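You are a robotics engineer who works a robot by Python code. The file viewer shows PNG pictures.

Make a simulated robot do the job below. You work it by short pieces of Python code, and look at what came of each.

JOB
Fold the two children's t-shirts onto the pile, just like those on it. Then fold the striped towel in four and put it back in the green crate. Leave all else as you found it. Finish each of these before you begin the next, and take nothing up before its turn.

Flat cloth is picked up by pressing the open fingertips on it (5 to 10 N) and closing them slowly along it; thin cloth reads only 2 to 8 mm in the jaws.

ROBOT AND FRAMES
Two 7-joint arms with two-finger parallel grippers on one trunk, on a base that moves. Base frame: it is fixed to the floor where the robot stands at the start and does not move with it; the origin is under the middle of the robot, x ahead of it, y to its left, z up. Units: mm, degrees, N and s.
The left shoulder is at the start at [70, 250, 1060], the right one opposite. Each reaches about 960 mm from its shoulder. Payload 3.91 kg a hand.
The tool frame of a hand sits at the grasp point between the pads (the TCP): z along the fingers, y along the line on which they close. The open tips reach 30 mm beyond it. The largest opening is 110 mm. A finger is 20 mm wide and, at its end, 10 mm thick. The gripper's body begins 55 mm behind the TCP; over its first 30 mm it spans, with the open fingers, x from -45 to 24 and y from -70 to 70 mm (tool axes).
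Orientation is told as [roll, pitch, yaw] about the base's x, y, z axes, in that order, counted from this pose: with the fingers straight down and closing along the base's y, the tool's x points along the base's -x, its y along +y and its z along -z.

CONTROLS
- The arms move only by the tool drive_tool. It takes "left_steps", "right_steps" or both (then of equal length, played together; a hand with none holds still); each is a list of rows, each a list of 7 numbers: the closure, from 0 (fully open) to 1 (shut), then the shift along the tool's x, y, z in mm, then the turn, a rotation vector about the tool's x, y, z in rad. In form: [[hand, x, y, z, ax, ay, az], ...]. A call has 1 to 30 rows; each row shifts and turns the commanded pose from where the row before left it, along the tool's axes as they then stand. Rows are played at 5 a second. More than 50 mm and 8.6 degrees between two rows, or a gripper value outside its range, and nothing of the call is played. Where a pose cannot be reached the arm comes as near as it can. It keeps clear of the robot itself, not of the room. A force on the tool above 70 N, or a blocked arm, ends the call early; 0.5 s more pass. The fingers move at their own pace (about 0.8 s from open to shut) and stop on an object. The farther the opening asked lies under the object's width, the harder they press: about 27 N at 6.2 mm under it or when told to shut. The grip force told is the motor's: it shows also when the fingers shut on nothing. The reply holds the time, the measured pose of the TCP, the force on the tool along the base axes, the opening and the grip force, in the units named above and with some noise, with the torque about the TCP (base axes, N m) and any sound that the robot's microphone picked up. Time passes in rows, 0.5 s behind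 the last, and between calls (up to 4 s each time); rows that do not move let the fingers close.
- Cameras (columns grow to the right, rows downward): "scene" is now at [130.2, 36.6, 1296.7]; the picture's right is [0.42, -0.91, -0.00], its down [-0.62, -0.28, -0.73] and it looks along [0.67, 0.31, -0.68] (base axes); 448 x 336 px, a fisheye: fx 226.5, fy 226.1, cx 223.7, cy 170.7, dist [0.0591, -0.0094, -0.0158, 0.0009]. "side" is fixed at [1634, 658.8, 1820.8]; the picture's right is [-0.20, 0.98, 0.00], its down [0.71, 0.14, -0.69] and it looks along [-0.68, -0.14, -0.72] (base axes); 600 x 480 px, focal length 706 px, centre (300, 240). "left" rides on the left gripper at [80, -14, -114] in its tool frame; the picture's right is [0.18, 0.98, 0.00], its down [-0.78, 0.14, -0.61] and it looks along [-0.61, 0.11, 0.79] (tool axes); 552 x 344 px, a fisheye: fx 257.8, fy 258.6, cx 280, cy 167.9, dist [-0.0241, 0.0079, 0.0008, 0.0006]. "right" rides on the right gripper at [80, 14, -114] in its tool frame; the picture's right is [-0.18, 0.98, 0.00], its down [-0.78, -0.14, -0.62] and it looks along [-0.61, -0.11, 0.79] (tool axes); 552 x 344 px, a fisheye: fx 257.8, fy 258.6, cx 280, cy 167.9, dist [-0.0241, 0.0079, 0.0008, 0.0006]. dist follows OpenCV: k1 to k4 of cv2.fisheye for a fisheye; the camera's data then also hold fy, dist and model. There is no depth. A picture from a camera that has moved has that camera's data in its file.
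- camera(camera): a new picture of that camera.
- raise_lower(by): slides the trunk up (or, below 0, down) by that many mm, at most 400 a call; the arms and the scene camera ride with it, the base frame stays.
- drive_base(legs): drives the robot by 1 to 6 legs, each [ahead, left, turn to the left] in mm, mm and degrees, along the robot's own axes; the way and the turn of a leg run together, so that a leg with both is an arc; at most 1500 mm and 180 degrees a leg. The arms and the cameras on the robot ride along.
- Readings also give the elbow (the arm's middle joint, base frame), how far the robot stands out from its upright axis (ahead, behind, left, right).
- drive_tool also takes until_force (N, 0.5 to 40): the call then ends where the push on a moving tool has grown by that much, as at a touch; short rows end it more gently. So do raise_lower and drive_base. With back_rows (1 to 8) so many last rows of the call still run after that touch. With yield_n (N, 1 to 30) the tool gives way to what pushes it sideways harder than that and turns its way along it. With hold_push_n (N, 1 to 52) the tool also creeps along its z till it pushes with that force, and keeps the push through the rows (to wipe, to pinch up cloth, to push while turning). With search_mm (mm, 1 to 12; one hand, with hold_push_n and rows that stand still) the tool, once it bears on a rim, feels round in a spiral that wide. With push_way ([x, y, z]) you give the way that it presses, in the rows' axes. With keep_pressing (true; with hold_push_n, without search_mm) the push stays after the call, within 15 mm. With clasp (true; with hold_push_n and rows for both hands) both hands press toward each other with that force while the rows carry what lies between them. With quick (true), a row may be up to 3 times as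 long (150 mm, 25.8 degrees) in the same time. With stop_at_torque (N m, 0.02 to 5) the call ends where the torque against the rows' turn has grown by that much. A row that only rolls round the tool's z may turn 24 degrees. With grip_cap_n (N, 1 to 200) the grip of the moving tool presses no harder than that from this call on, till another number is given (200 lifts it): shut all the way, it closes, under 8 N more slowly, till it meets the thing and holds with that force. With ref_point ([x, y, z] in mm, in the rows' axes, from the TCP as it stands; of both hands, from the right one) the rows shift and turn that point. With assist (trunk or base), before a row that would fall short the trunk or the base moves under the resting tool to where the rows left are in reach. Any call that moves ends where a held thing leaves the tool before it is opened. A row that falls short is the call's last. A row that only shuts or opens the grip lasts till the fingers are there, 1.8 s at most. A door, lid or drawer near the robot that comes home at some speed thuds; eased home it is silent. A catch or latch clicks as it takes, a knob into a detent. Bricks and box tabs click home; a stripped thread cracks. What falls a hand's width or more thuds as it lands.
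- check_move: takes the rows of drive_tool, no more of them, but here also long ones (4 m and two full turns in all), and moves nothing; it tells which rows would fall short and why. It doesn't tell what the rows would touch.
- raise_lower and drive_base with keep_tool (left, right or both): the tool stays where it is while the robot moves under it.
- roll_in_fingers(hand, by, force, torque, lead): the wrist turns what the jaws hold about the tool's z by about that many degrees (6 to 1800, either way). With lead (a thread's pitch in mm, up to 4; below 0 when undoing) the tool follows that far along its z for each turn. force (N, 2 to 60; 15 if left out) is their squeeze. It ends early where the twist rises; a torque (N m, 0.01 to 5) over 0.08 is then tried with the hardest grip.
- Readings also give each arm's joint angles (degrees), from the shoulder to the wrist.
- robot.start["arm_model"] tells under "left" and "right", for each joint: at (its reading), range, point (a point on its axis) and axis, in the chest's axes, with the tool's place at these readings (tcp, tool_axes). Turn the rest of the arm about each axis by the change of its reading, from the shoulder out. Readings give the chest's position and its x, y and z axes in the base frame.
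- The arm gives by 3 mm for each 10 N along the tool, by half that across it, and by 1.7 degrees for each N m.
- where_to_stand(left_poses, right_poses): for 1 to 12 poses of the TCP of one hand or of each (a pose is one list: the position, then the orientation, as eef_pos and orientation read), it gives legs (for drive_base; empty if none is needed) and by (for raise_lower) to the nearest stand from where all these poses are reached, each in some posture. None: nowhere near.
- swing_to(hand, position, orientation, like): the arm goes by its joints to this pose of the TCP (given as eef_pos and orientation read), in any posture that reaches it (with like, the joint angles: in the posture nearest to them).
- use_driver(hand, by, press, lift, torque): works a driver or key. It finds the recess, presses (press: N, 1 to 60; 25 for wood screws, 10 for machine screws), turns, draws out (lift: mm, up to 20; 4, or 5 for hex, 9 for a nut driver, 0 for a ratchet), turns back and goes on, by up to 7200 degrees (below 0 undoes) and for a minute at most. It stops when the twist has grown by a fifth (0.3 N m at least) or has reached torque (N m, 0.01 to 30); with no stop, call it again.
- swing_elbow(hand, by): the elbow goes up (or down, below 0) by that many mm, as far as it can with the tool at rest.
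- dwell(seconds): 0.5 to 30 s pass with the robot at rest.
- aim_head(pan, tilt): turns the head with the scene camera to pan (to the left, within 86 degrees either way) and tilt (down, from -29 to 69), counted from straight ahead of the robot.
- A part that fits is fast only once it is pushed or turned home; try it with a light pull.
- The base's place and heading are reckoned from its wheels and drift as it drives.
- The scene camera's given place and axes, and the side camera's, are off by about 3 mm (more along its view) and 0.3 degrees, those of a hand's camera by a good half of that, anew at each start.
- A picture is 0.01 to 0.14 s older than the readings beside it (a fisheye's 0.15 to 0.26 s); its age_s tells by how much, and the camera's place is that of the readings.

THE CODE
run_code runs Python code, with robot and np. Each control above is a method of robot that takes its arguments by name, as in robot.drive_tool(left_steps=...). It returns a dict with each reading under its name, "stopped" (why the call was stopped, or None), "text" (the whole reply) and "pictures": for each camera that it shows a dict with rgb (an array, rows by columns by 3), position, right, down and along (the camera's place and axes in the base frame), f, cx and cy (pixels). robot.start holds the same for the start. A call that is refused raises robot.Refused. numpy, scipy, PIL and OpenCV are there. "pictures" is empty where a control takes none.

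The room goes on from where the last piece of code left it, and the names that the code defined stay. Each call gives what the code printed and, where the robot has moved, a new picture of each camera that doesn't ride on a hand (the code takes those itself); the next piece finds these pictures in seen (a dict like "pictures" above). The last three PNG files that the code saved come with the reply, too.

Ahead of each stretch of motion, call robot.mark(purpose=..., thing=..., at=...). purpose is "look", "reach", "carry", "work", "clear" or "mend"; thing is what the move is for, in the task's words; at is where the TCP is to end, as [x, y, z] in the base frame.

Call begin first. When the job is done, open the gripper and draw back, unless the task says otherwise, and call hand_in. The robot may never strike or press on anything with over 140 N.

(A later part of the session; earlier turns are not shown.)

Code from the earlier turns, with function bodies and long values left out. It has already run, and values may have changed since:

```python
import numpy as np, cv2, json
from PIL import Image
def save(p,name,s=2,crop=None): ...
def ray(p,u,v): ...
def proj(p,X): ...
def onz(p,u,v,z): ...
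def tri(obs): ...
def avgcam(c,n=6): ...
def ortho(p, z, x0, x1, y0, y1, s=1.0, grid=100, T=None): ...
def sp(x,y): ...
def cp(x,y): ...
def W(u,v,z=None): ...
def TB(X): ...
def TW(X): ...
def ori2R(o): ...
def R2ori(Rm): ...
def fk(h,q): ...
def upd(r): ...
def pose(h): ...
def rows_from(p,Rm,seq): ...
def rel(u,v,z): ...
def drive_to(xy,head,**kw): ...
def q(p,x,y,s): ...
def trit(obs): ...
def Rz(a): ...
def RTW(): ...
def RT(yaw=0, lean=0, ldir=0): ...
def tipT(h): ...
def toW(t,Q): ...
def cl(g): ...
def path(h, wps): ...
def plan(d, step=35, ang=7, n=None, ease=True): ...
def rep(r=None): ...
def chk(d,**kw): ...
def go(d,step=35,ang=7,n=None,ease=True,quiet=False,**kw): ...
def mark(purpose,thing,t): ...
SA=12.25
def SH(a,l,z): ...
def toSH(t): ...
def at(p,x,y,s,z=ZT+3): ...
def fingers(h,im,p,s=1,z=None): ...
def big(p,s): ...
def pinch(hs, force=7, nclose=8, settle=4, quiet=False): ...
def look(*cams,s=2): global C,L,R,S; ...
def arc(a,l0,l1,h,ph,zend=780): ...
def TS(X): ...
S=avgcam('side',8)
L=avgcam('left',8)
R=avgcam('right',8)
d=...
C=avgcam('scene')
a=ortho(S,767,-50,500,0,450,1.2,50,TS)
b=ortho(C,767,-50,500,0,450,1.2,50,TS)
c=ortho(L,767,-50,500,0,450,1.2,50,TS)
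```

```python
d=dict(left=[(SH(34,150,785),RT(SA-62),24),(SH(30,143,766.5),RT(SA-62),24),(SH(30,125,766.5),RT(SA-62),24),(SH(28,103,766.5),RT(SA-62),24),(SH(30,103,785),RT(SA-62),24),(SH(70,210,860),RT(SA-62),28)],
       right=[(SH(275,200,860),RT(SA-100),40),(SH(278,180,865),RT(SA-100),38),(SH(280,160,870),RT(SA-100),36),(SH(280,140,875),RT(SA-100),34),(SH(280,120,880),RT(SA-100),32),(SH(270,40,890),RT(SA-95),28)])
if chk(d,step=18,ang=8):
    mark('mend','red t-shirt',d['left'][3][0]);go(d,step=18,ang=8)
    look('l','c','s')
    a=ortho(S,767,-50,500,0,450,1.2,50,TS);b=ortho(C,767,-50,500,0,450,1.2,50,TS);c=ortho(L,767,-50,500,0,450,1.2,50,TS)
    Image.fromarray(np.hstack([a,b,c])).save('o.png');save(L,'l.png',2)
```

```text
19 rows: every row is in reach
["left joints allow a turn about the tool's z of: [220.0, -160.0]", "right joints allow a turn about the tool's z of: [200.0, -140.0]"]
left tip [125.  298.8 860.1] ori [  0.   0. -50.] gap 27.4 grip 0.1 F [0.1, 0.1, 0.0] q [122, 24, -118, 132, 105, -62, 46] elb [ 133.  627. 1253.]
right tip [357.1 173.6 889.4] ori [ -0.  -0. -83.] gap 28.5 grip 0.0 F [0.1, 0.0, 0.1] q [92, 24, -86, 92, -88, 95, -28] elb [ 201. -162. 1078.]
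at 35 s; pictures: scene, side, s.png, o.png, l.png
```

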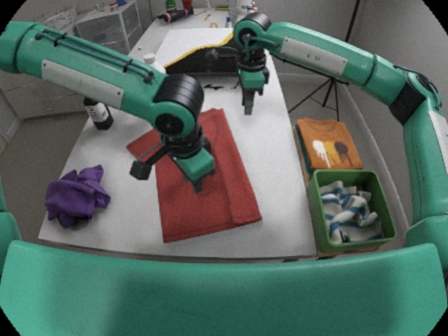

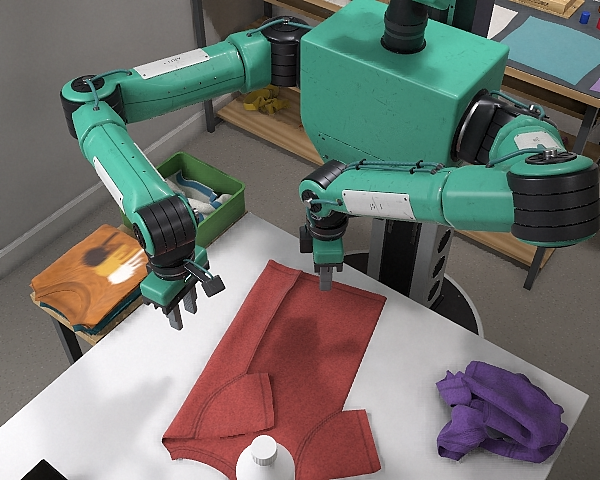

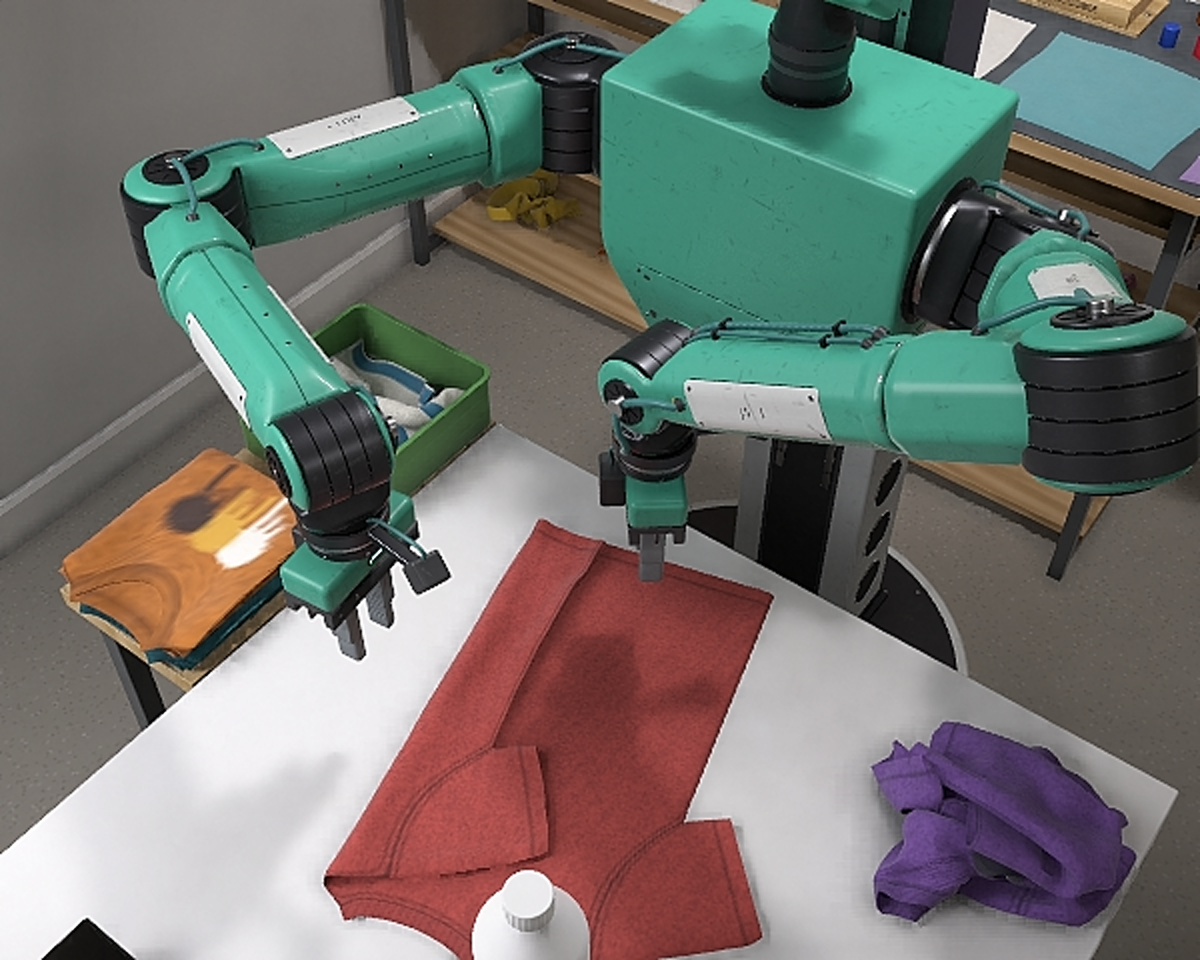

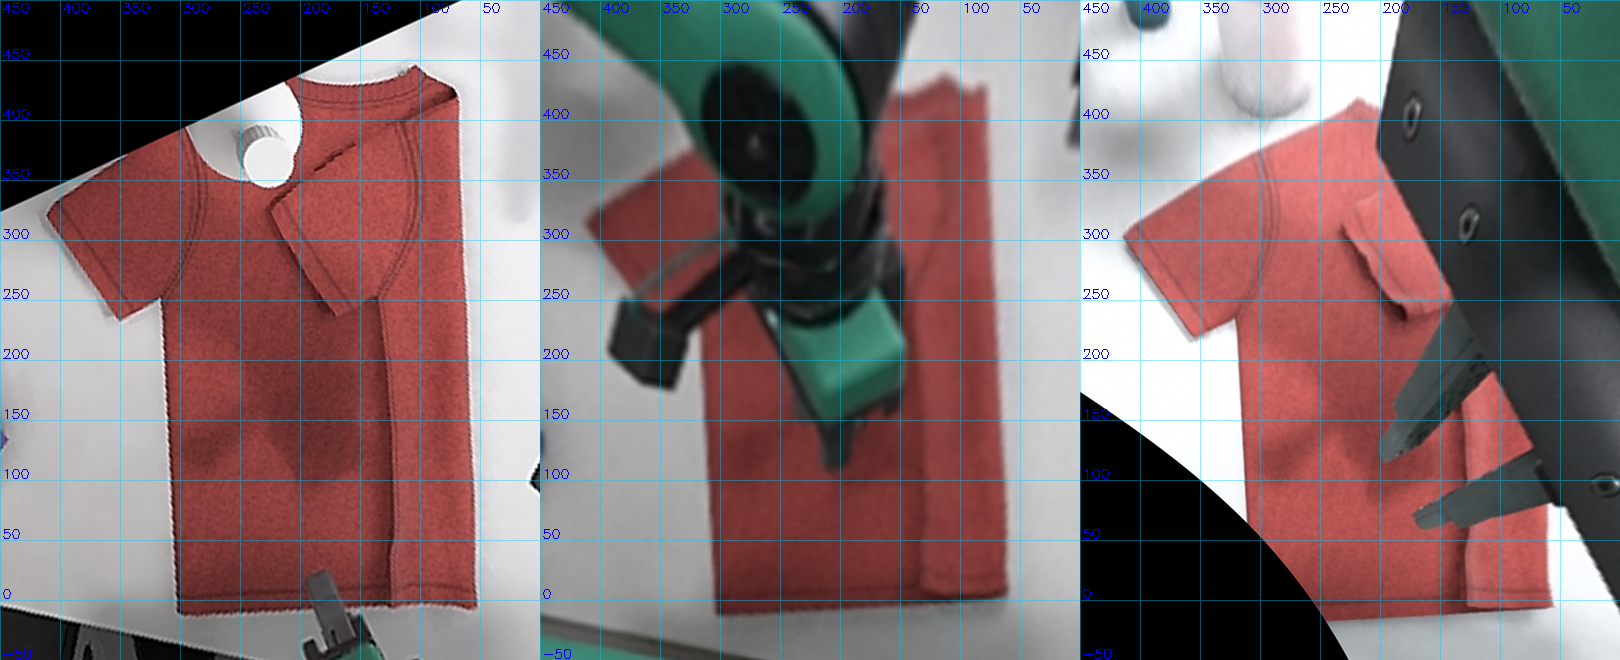

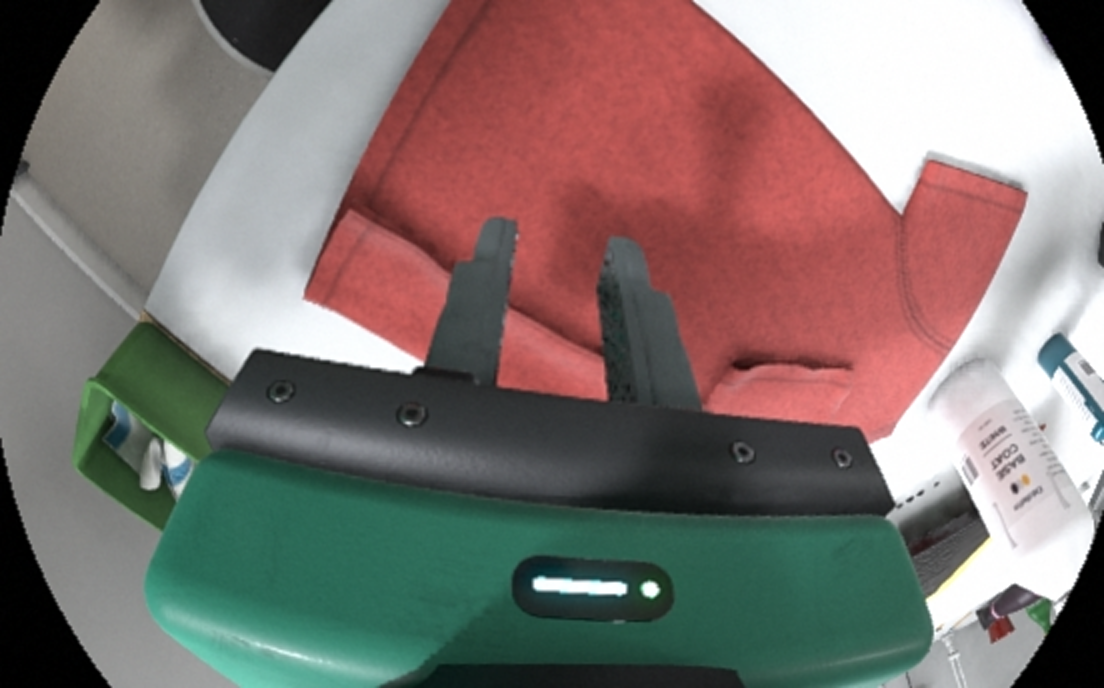

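```python
SO=np.array([114,55.5]);SA=15.5
d=dict(left=[(SH(200,340,850),RT(-46),28),(SH(300,395,815),RT(-42),28),(SH(315,402,792),RT(-42),28)],
       right=[(SH(140,110,880),RT(-80),28),(SH(35,250,835),RT(SA-90),28),(SH(22,323,792),RT(SA-90),28)])
if chk(d,step=38):
    mark('reach','red t-shirt',d['left'][-1][0]);go(d,step=38)
look('l','r','s')
def hands(z=766,s=2):
    a=fingers('left',big(L,s),L,s,z);b=fingers('right',big(R,s),R,s,z)
    Image.fromarray(np.hstack([a[:225*s,125*s:425*s],b[:225*s,125*s:425*s]])).save('h.png')
hands()
```

```text
14 rows: every row is in reach
["left joints allow a turn about the tool's z of: [180.0, -170.0]", "right joints allow a turn about the tool's z of: [160.0, -180.0]"]
left tip [310.9 527.4 792.3] ori [ -0.   0. -42.] gap 27.4 grip 0.0 F [0.0, 0.1, 0.0] q [110, 50, -124, 106, 98, -70, 7] elb [  67.  778. 1141.]
right tip [ 47.7 371.9 791.4] ori [  0.   0. -74.] gap 28.5 grip 0.1 F [-0.2, -0.3, 0.1] q [85, -6, -94, 114, -96, 89, 16] elb [ 219.   44. 1024.]
at 38 s; pictures: scene, side, r.png, s.png, h.png
```

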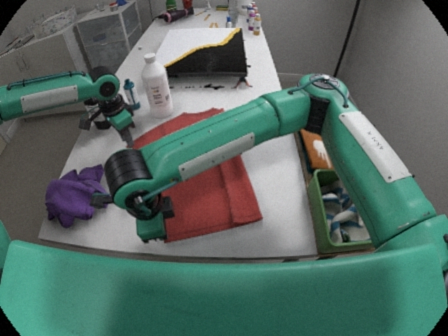

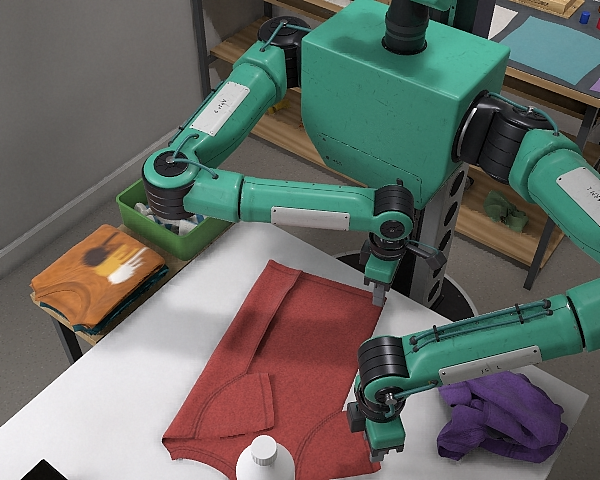

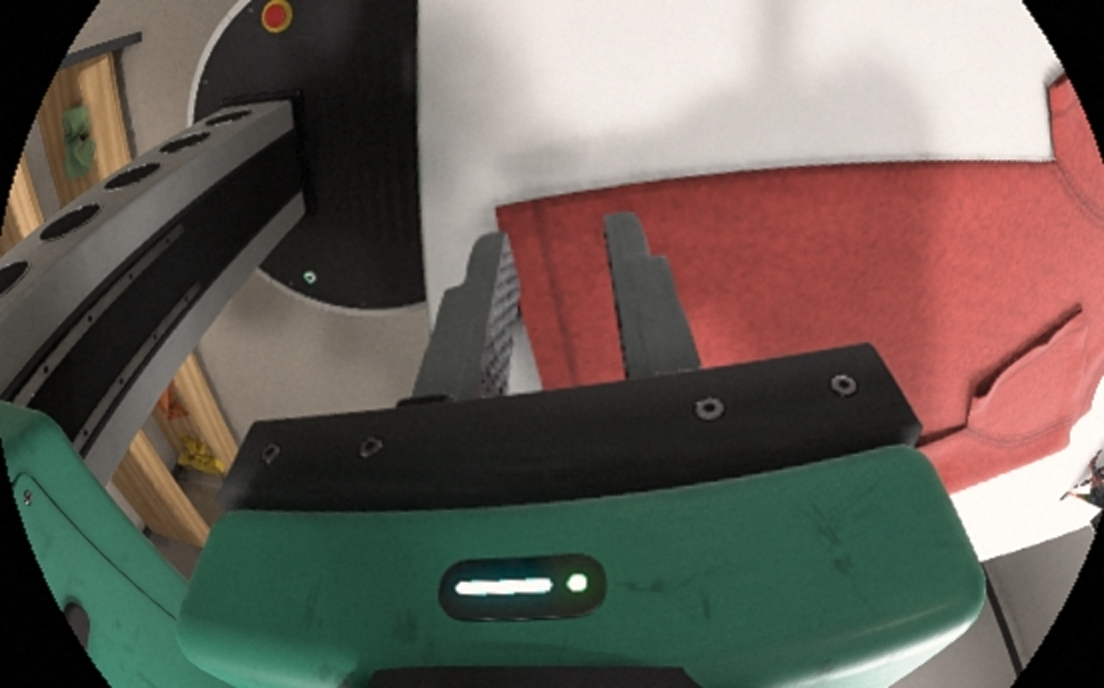

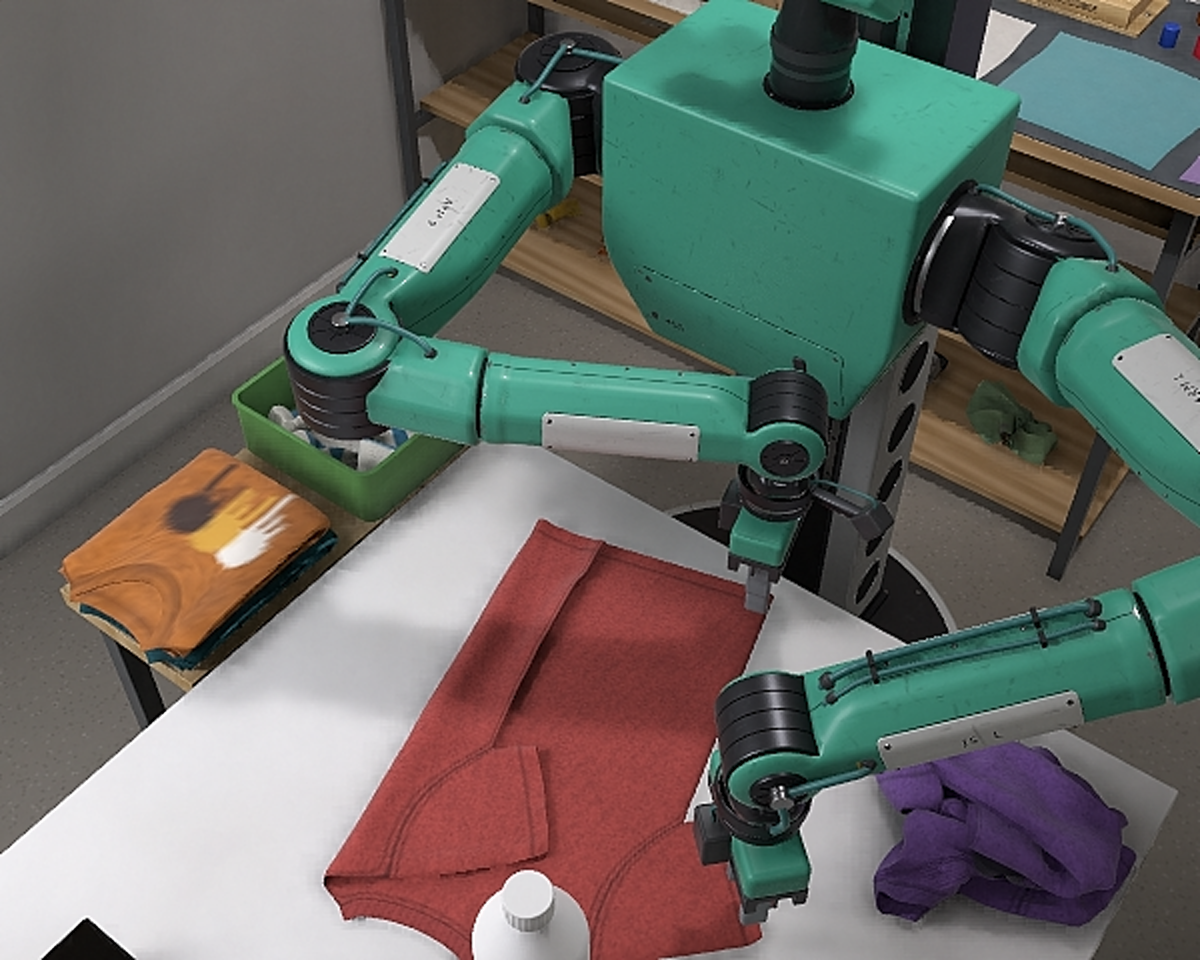

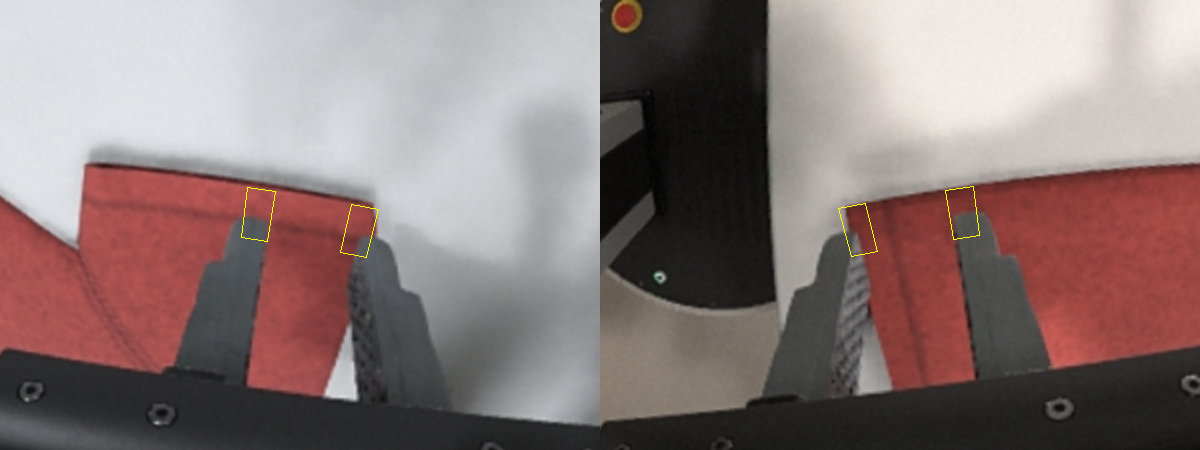

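```python
mark('reach','red t-shirt',SH(312,406,765))
go(dict(left=[(SH(311,405.5,770),RT(-42),28)],right=[(SH(24,327,770),RT(SA-90),28)]),step=12,quiet=True)
pinch(dict(left=-1,right=1),nclose=7)
look('l','r');hands()
print(toSH(tipT('left')[0]),toSH(tipT('right')[0]))
```

```text
["left joints allow a turn about the tool's z of: [180.0, -160.0]", "right joints allow a turn about the tool's z of: [170.0, -180.0]"]
left tip [298.1 520.3 762.8] ori [  0.  -0. -42.] gap 3.8 grip 18.5 F [1.5, 1.7, 7.4] q [107, 50, -124, 108, 94, -67, 11] elb [  71.  778. 1128.]
right tip [ 59.9 379.8 764.3] ori [ -0.  -0. -75.] gap 3.4 grip 17.5 F [-0.7, -0.1, 6.7] q [83, -6, -97, 111, -98, 87, 13] elb [ 217.   46. 1010.]
[301.6 398.7] [ 34.5 326.9]
at 42 s; pictures: scene, side, l.png, r.png, h.png
```

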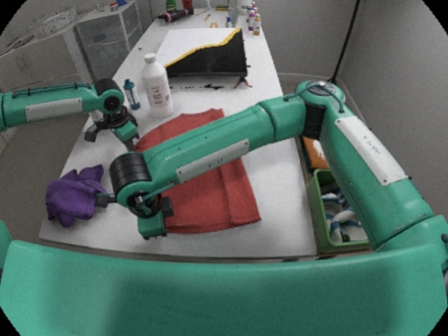

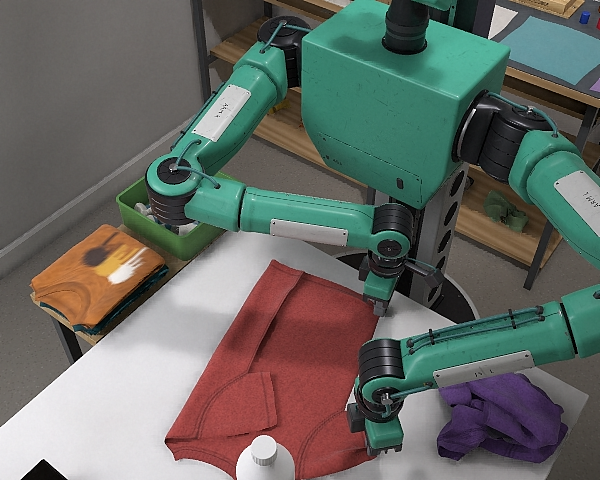

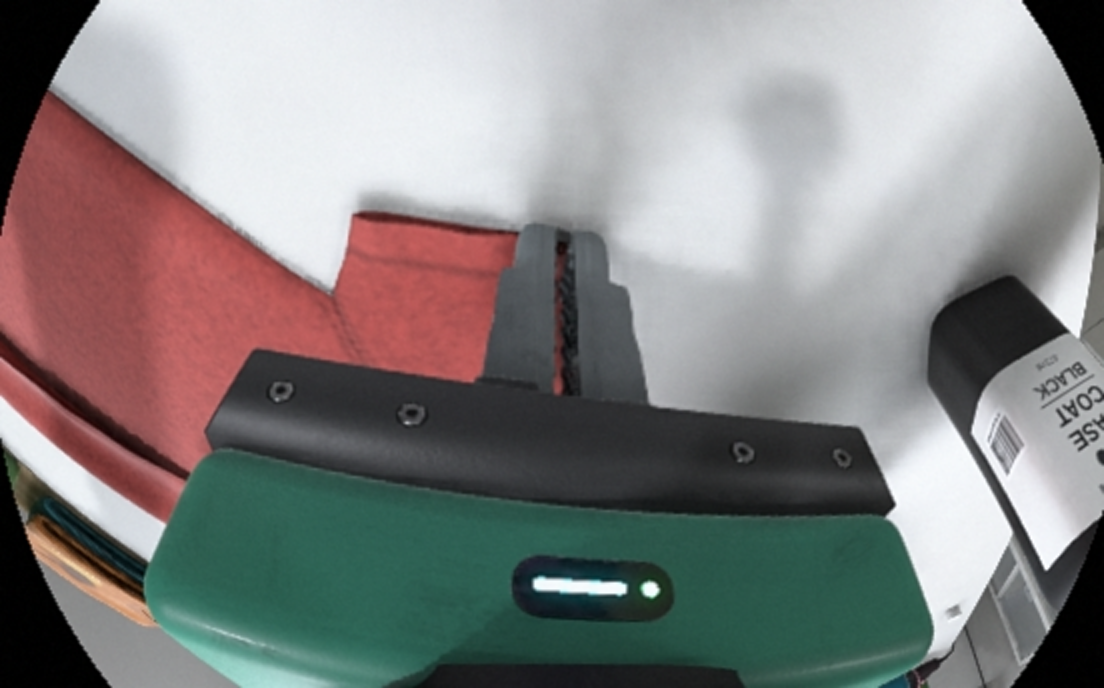

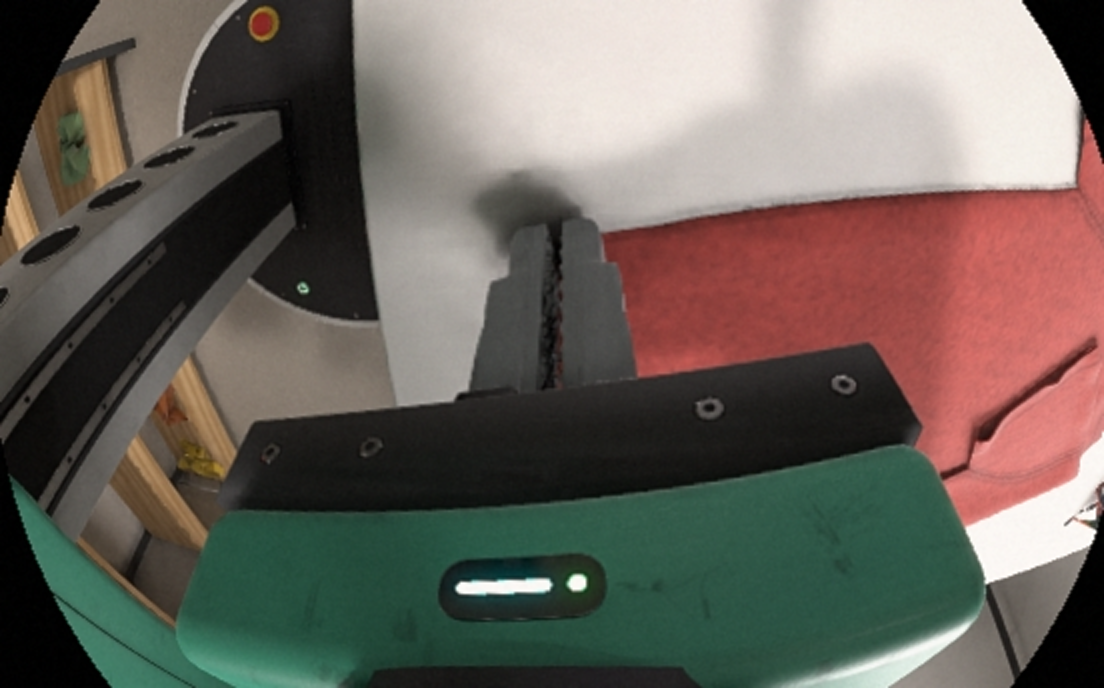

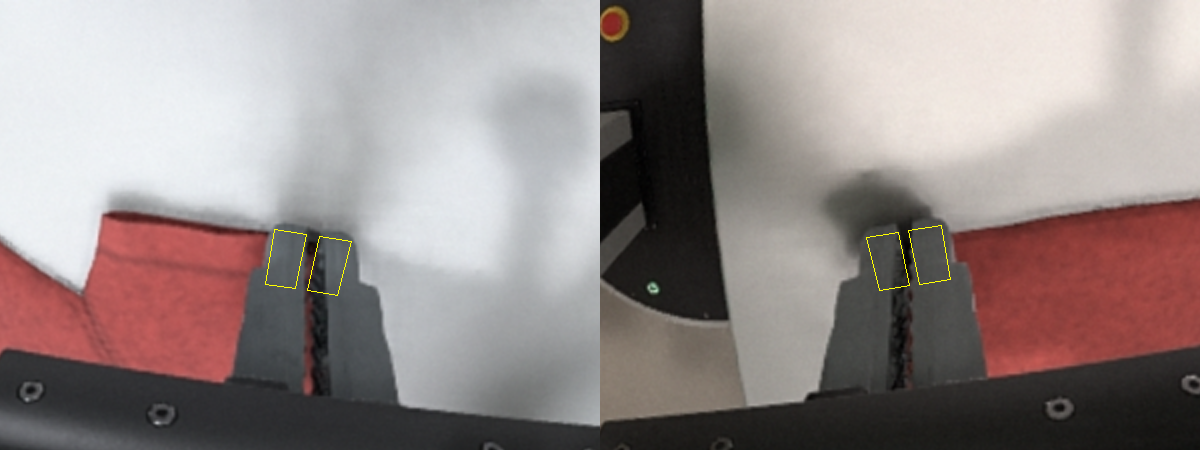

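```python
phs=[25,55,90,125,155,180]
d=dict(left=[(arc(302,399,132,100,p,782),RT(-42-65*p/180,30*p/180,-75-32*p/180),0) for p in phs],
       right=[(arc(34,327,205,42,p,780),RT(SA-90,48*p/180,SA-90),0) for p in phs])
def omap(z=767,x0=-50,x1=500,y0=0,y1=400,s=1.3,cams='SC'):
    Image.fromarray(np.hstack([ortho(globals()[c],z,x0,x1,y0,y1,s,50,TS) for c in cams])).save('o.png')
if chk(d,step=22,ang=5):
    mark('work','red t-shirt',d['left'][-1][0]);go(d,step=22,ang=5)
    look('c','s','l','r');omap()
```

```text
20 rows: every row is in reach
["left joints allow a turn about the tool's z of: [140.0, -210.0]", "right joints allow a turn about the tool's z of: [200.0, -150.0]"]
left tip [370.5 264.4 779.3] ori [  -0.   30. -107.] gap 3.4 grip 17.6 F [-0.4, -0.3, 0.8] q [103, 0, -122, 80, 93, -88, -32] elb [ 208.  466. 1138.]
right tip [ 92.9 260.5 778. ] ori [ -0.  48. -74.] gap 3.4 grip 17.2 F [-0.1, 0.3, 1.3] q [62, 41, -85, 131, -98, 48, -22] elb [ 110. -266.  914.]
at 47 s; pictures: scene, side, l.png, r.png, o.png
```

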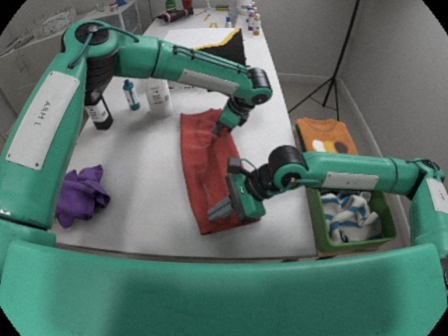

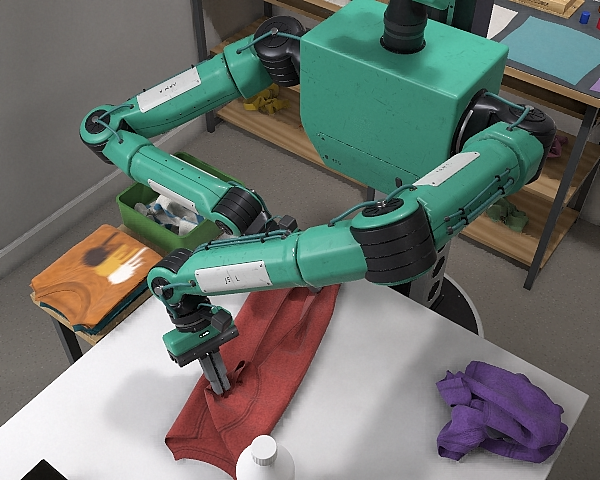

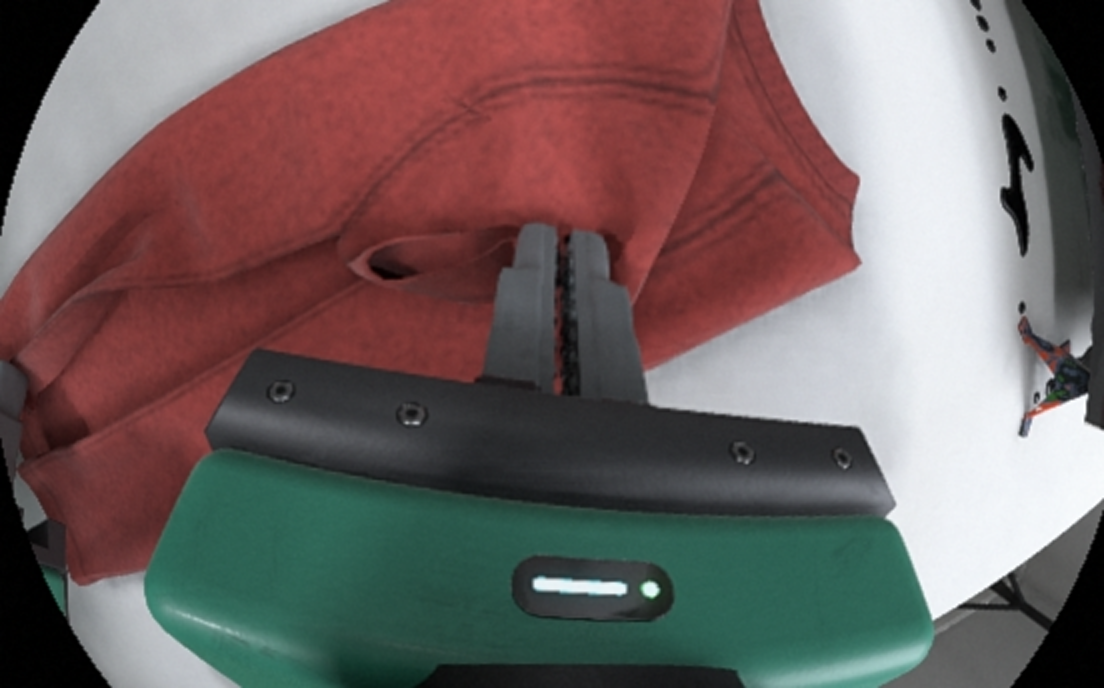

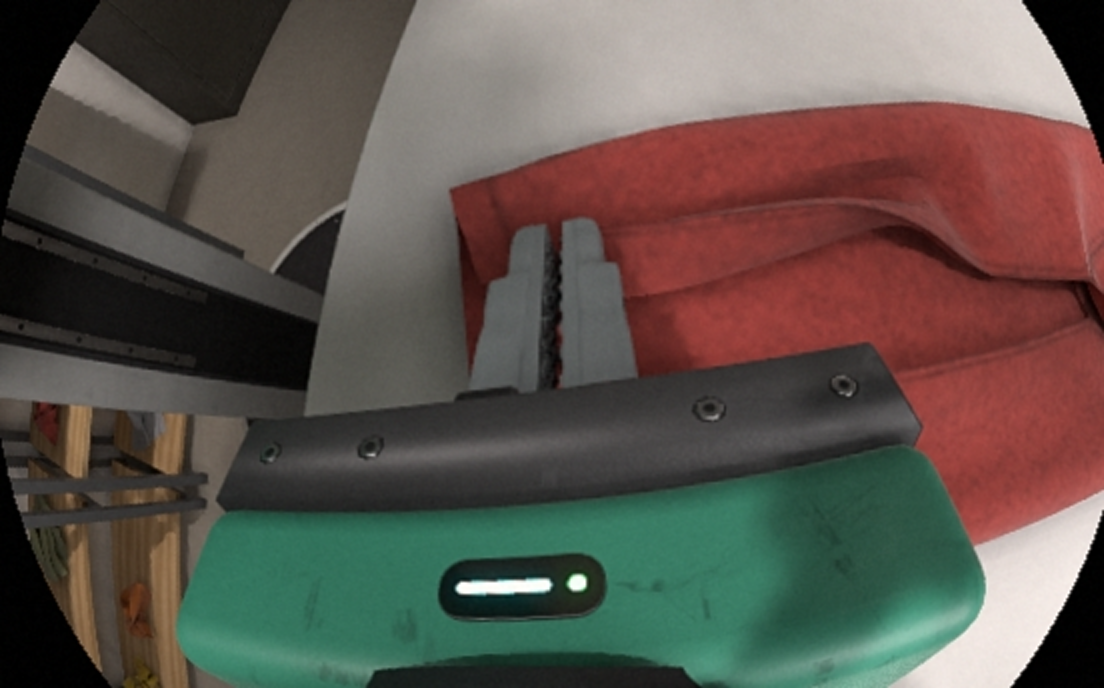

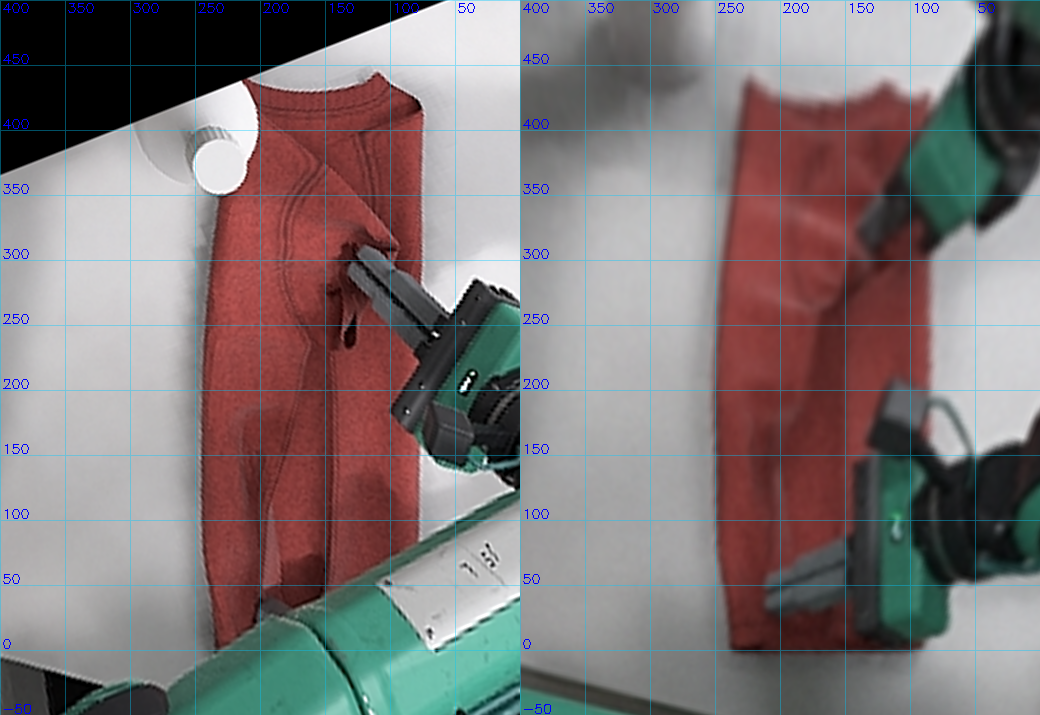

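```python
d=dict(left=[(SH(305,190,825),RT(-95,22,-100),0),(SH(305,280,835),RT(-72,8,-90),0),(SH(308,345,812),RT(-55,0,-90),0)],
       right=[(SH(34,225,795),RT(SA-90,38,SA-90),0),(SH(32,262,803),RT(SA-90,24,SA-90),0),(SH(32,290,798),RT(SA-90,12,SA-90),0)])
if chk(d,step=25,ang=7):
    mark('mend','red t-shirt',d['left'][-1][0]);go(d,step=25,ang=7)
    look('c','s','l','r');omap()
```

```text
12 rows: every row is in reach
["left joints allow a turn about the tool's z of: [170.0, -180.0]", "right joints allow a turn about the tool's z of: [170.0, -180.0]"]
left tip [318.2 470.4 810.8] ori [ -0.  -0. -55.] gap 3.4 grip 17.6 F [0.0, -0.1, 0.1] q [109, 44, -119, 105, 100, -72, 0] elb [  98.  748. 1146.]
right tip [ 67.9 345.9 798. ] ori [  0.  12. -75.] gap 3.4 grip 17.2 F [-0.1, -0.5, 0.0] q [81, 6, -91, 122, -101, 81, 11] elb [ 221.  -41. 1000.]
at 51 s; pictures: scene, side, l.png, r.png, o.png
```

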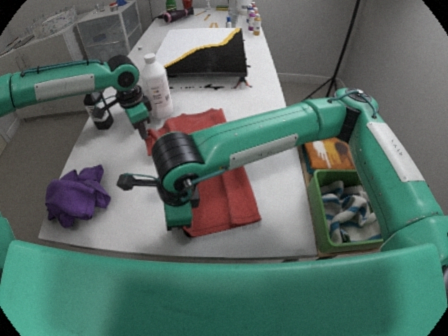

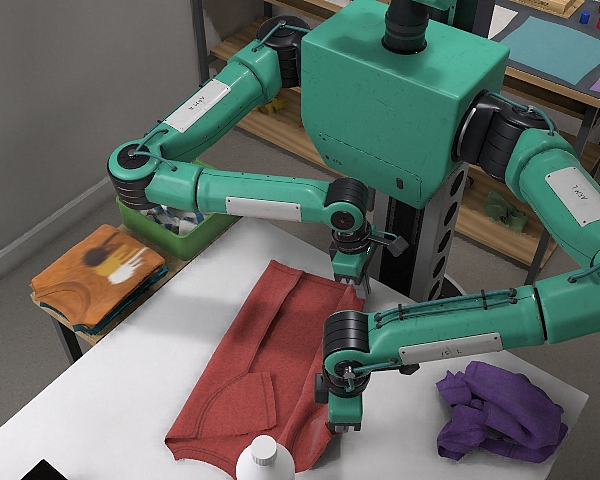

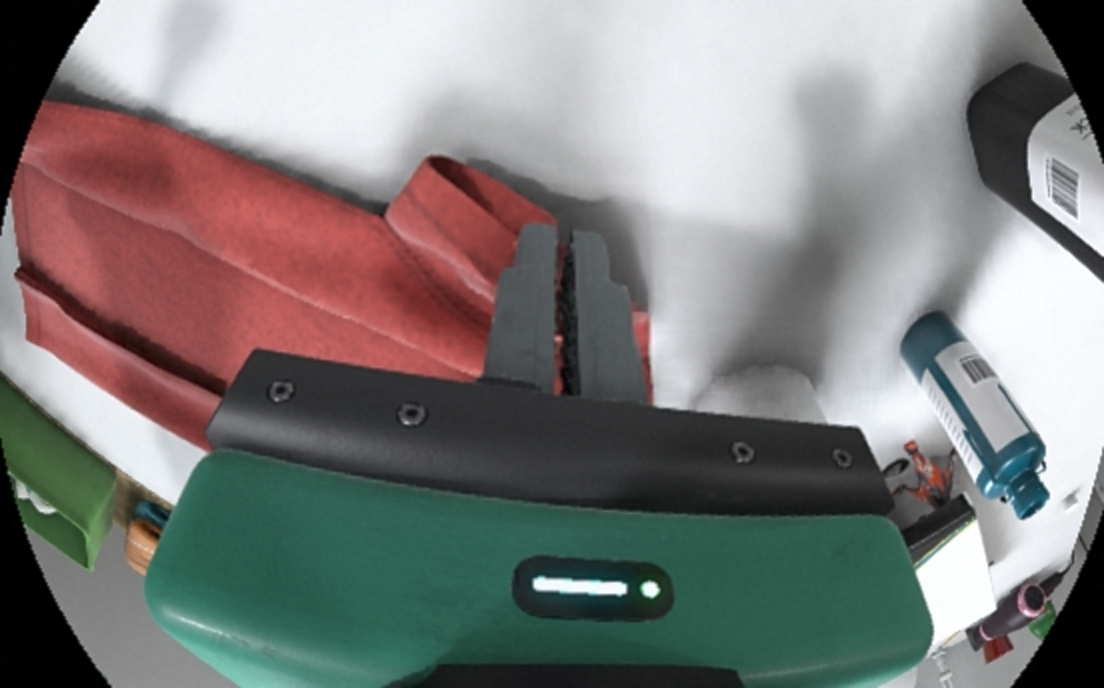

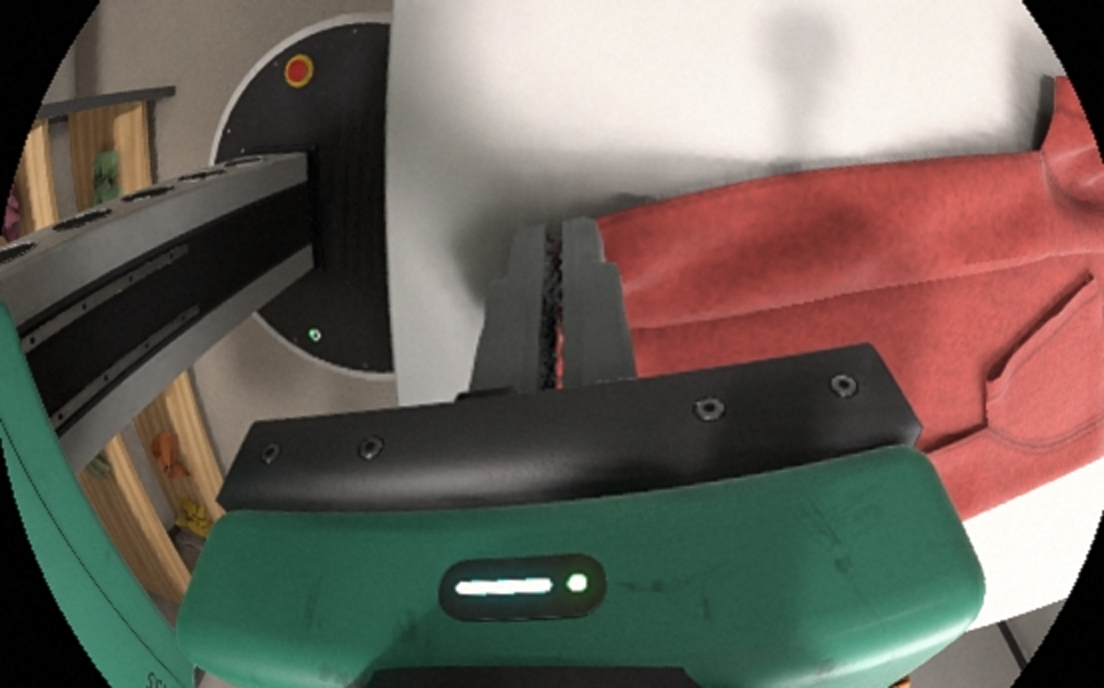

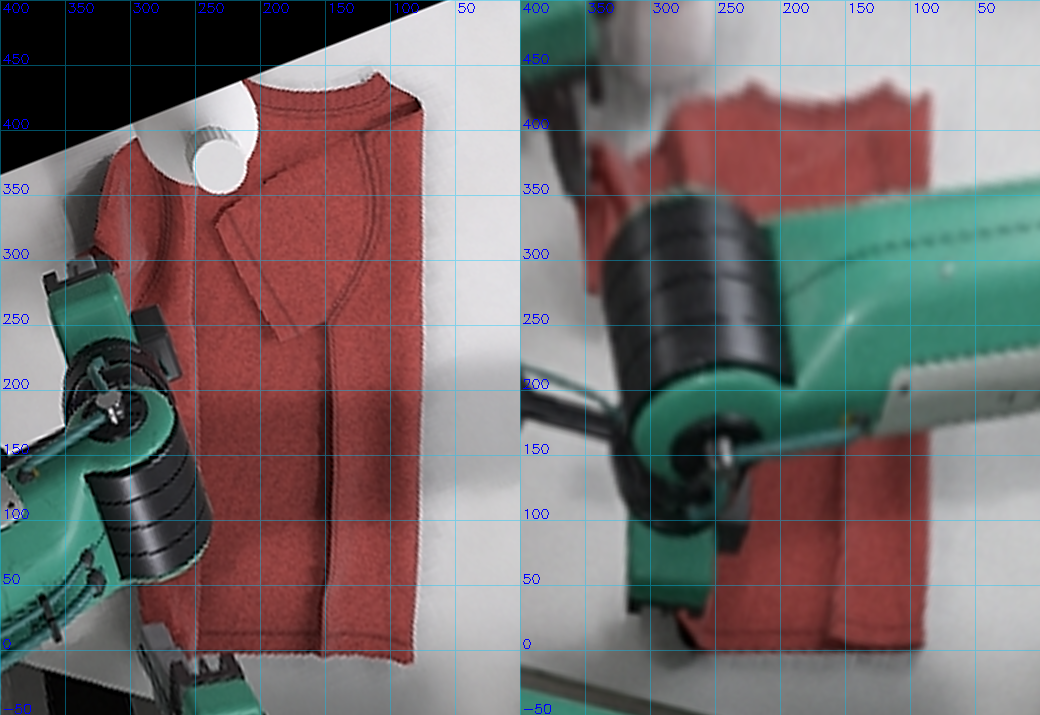

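```python
d=dict(left=[(SH(312,300,838),RT(-66,6,-88),0),(SH(318,250,845),RT(-80,14,-95),0),(SH(328,200,825),RT(-95,22,-100),0),(SH(336,165,784),RT(-107,28,-107),0)],
       right=[(SH(32,275,802),RT(SA-90,18,SA-90),0),(SH(32,255,803),RT(SA-90,27,SA-90),0),(SH(32,235,796),RT(SA-90,36,SA-90),0),(SH(32,217,781),RT(SA-90,44,SA-90),0)])
if chk(d,step=22,ang=6):
    mark('work','red t-shirt',d['left'][-1][0]);go(d,step=22,ang=6)
    look('c','s','l','r');omap()
```

```text
13 rows: every row is in reach
["left joints allow a turn about the tool's z of: [130.0, -210.0]", "right joints allow a turn about the tool's z of: [190.0, -160.0]"]
left tip [393.8 303.9 784.5] ori [   0.   28. -107.] gap 3.4 grip 18.1 F [-0.8, -0.2, 0.3] q [104, 5, -122, 81, 92, -85, -36] elb [ 207.  501. 1143.]
right tip [ 86.6 272.2 780.4] ori [ -0.  44. -74.] gap 3.4 grip 17.1 F [-0.1, -0.3, 0.7] q [64, 37, -86, 132, -102, 52, -15] elb [ 128. -244.  918.]
at 54 s; pictures: scene, side, l.png, r.png, o.png
```

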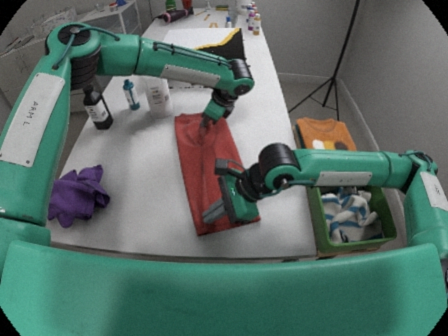

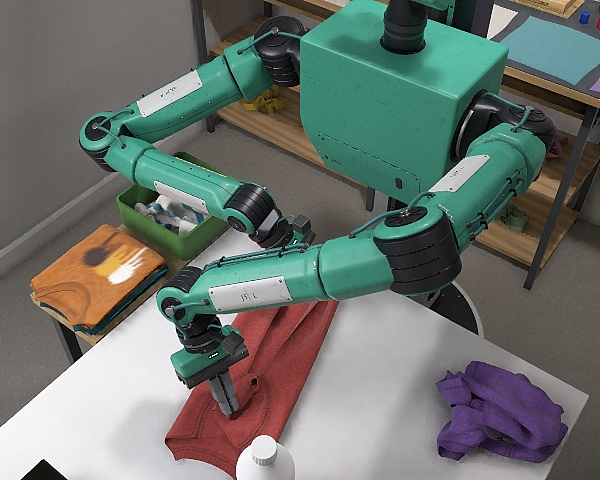

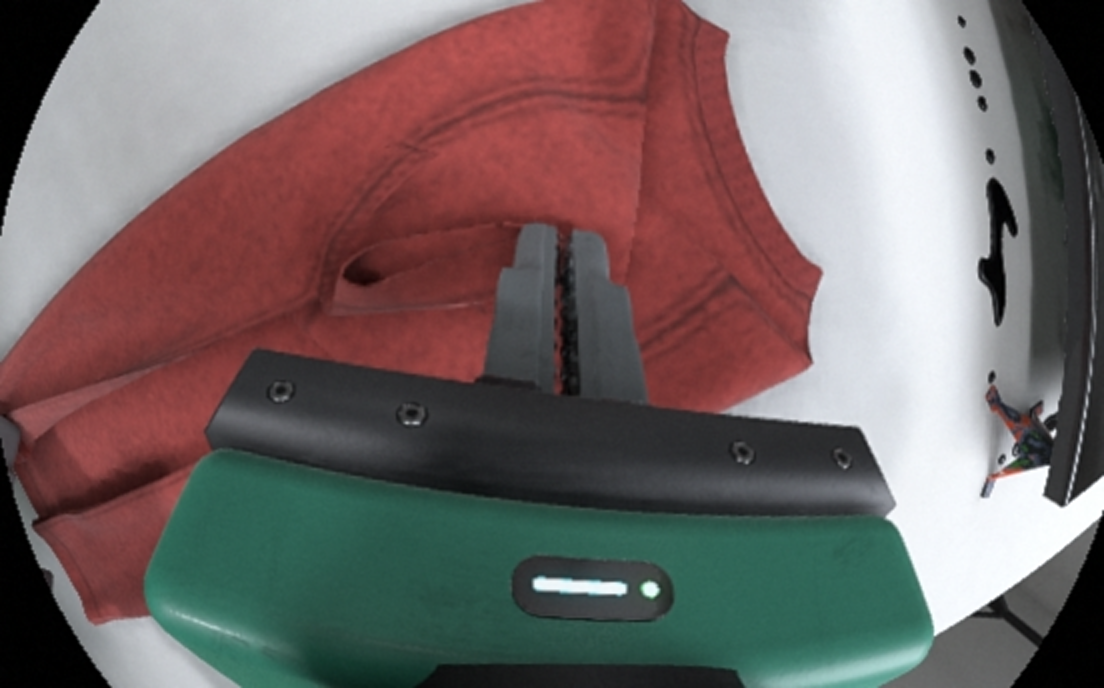

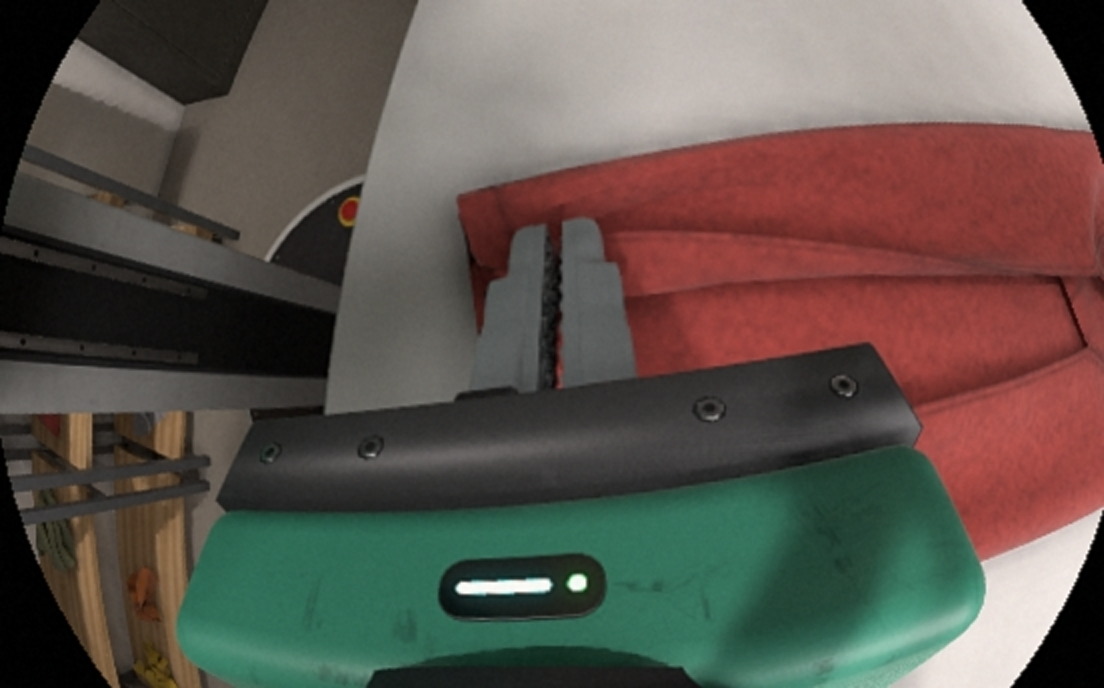

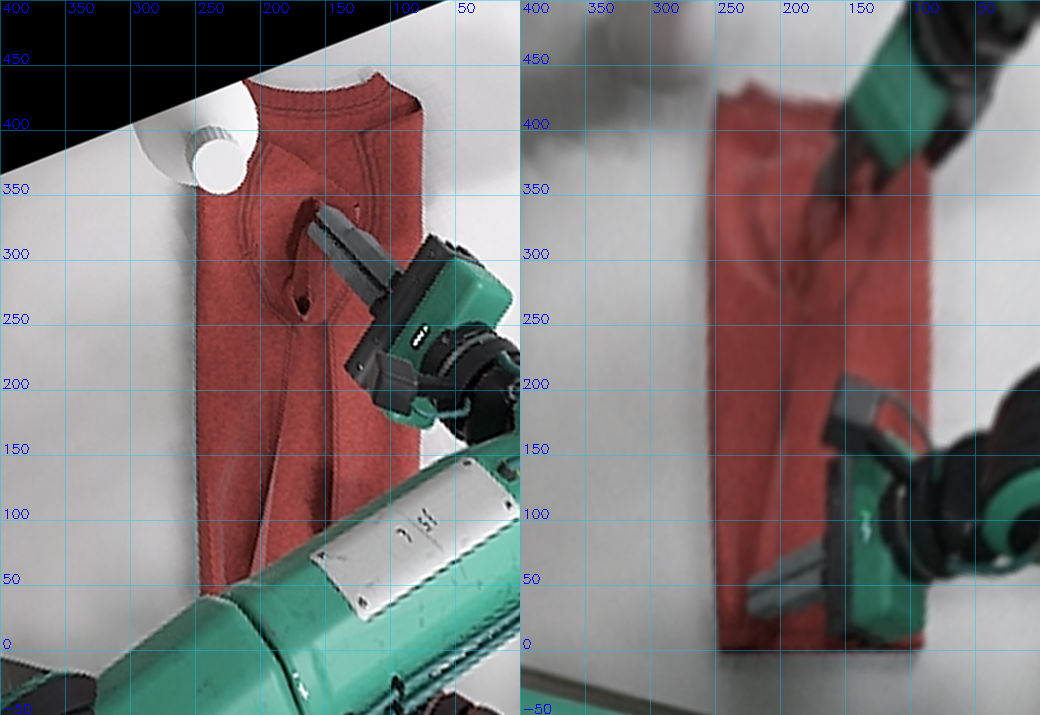

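```python
d=dict(left=[(SH(336,165,785),RT(-107,24,-107),24),(SH(330,160,810),RT(-107,12,-107),36),(SH(322,190,825),RT(-107,0,-107),44)],
       right=[(SH(32,215,781),RT(SA-90,42,SA-90),22),(SH(32,185,790),RT(SA-90,28,SA-90),26),(SH(30,130,840),RT(SA-80,8,SA-90),30)])
if chk(d,step=18,ang=6):
    mark('clear','red t-shirt',d['left'][-1][0]);go(d,step=18,ang=6)
    look('c','s','l','r');omap()
```

```text
9 rows: every row is in reach
["left joints allow a turn about the tool's z of: [120.0, -230.0]", "right joints allow a turn about the tool's z of: [180.0, -160.0]"]
left tip [373.5 324.8 825.2] ori [   0.   -0. -107.] gap 43.3 grip 0.2 F [-0.1, -0.2, 0.1] q [103, 24, -110, 90, 102, -75, -46] elb [ 178.  631. 1136.]
right tip [107.3 189.7 840.2] ori [  1.   8. -64.] gap 28.5 grip 0.0 F [-0.2, 0.1, -0.2] q [87, 31, -87, 134, -91, 85, -11] elb [ 183. -203. 1043.]
at 57 s; pictures: scene, side, l.png, r.png, o.png
```

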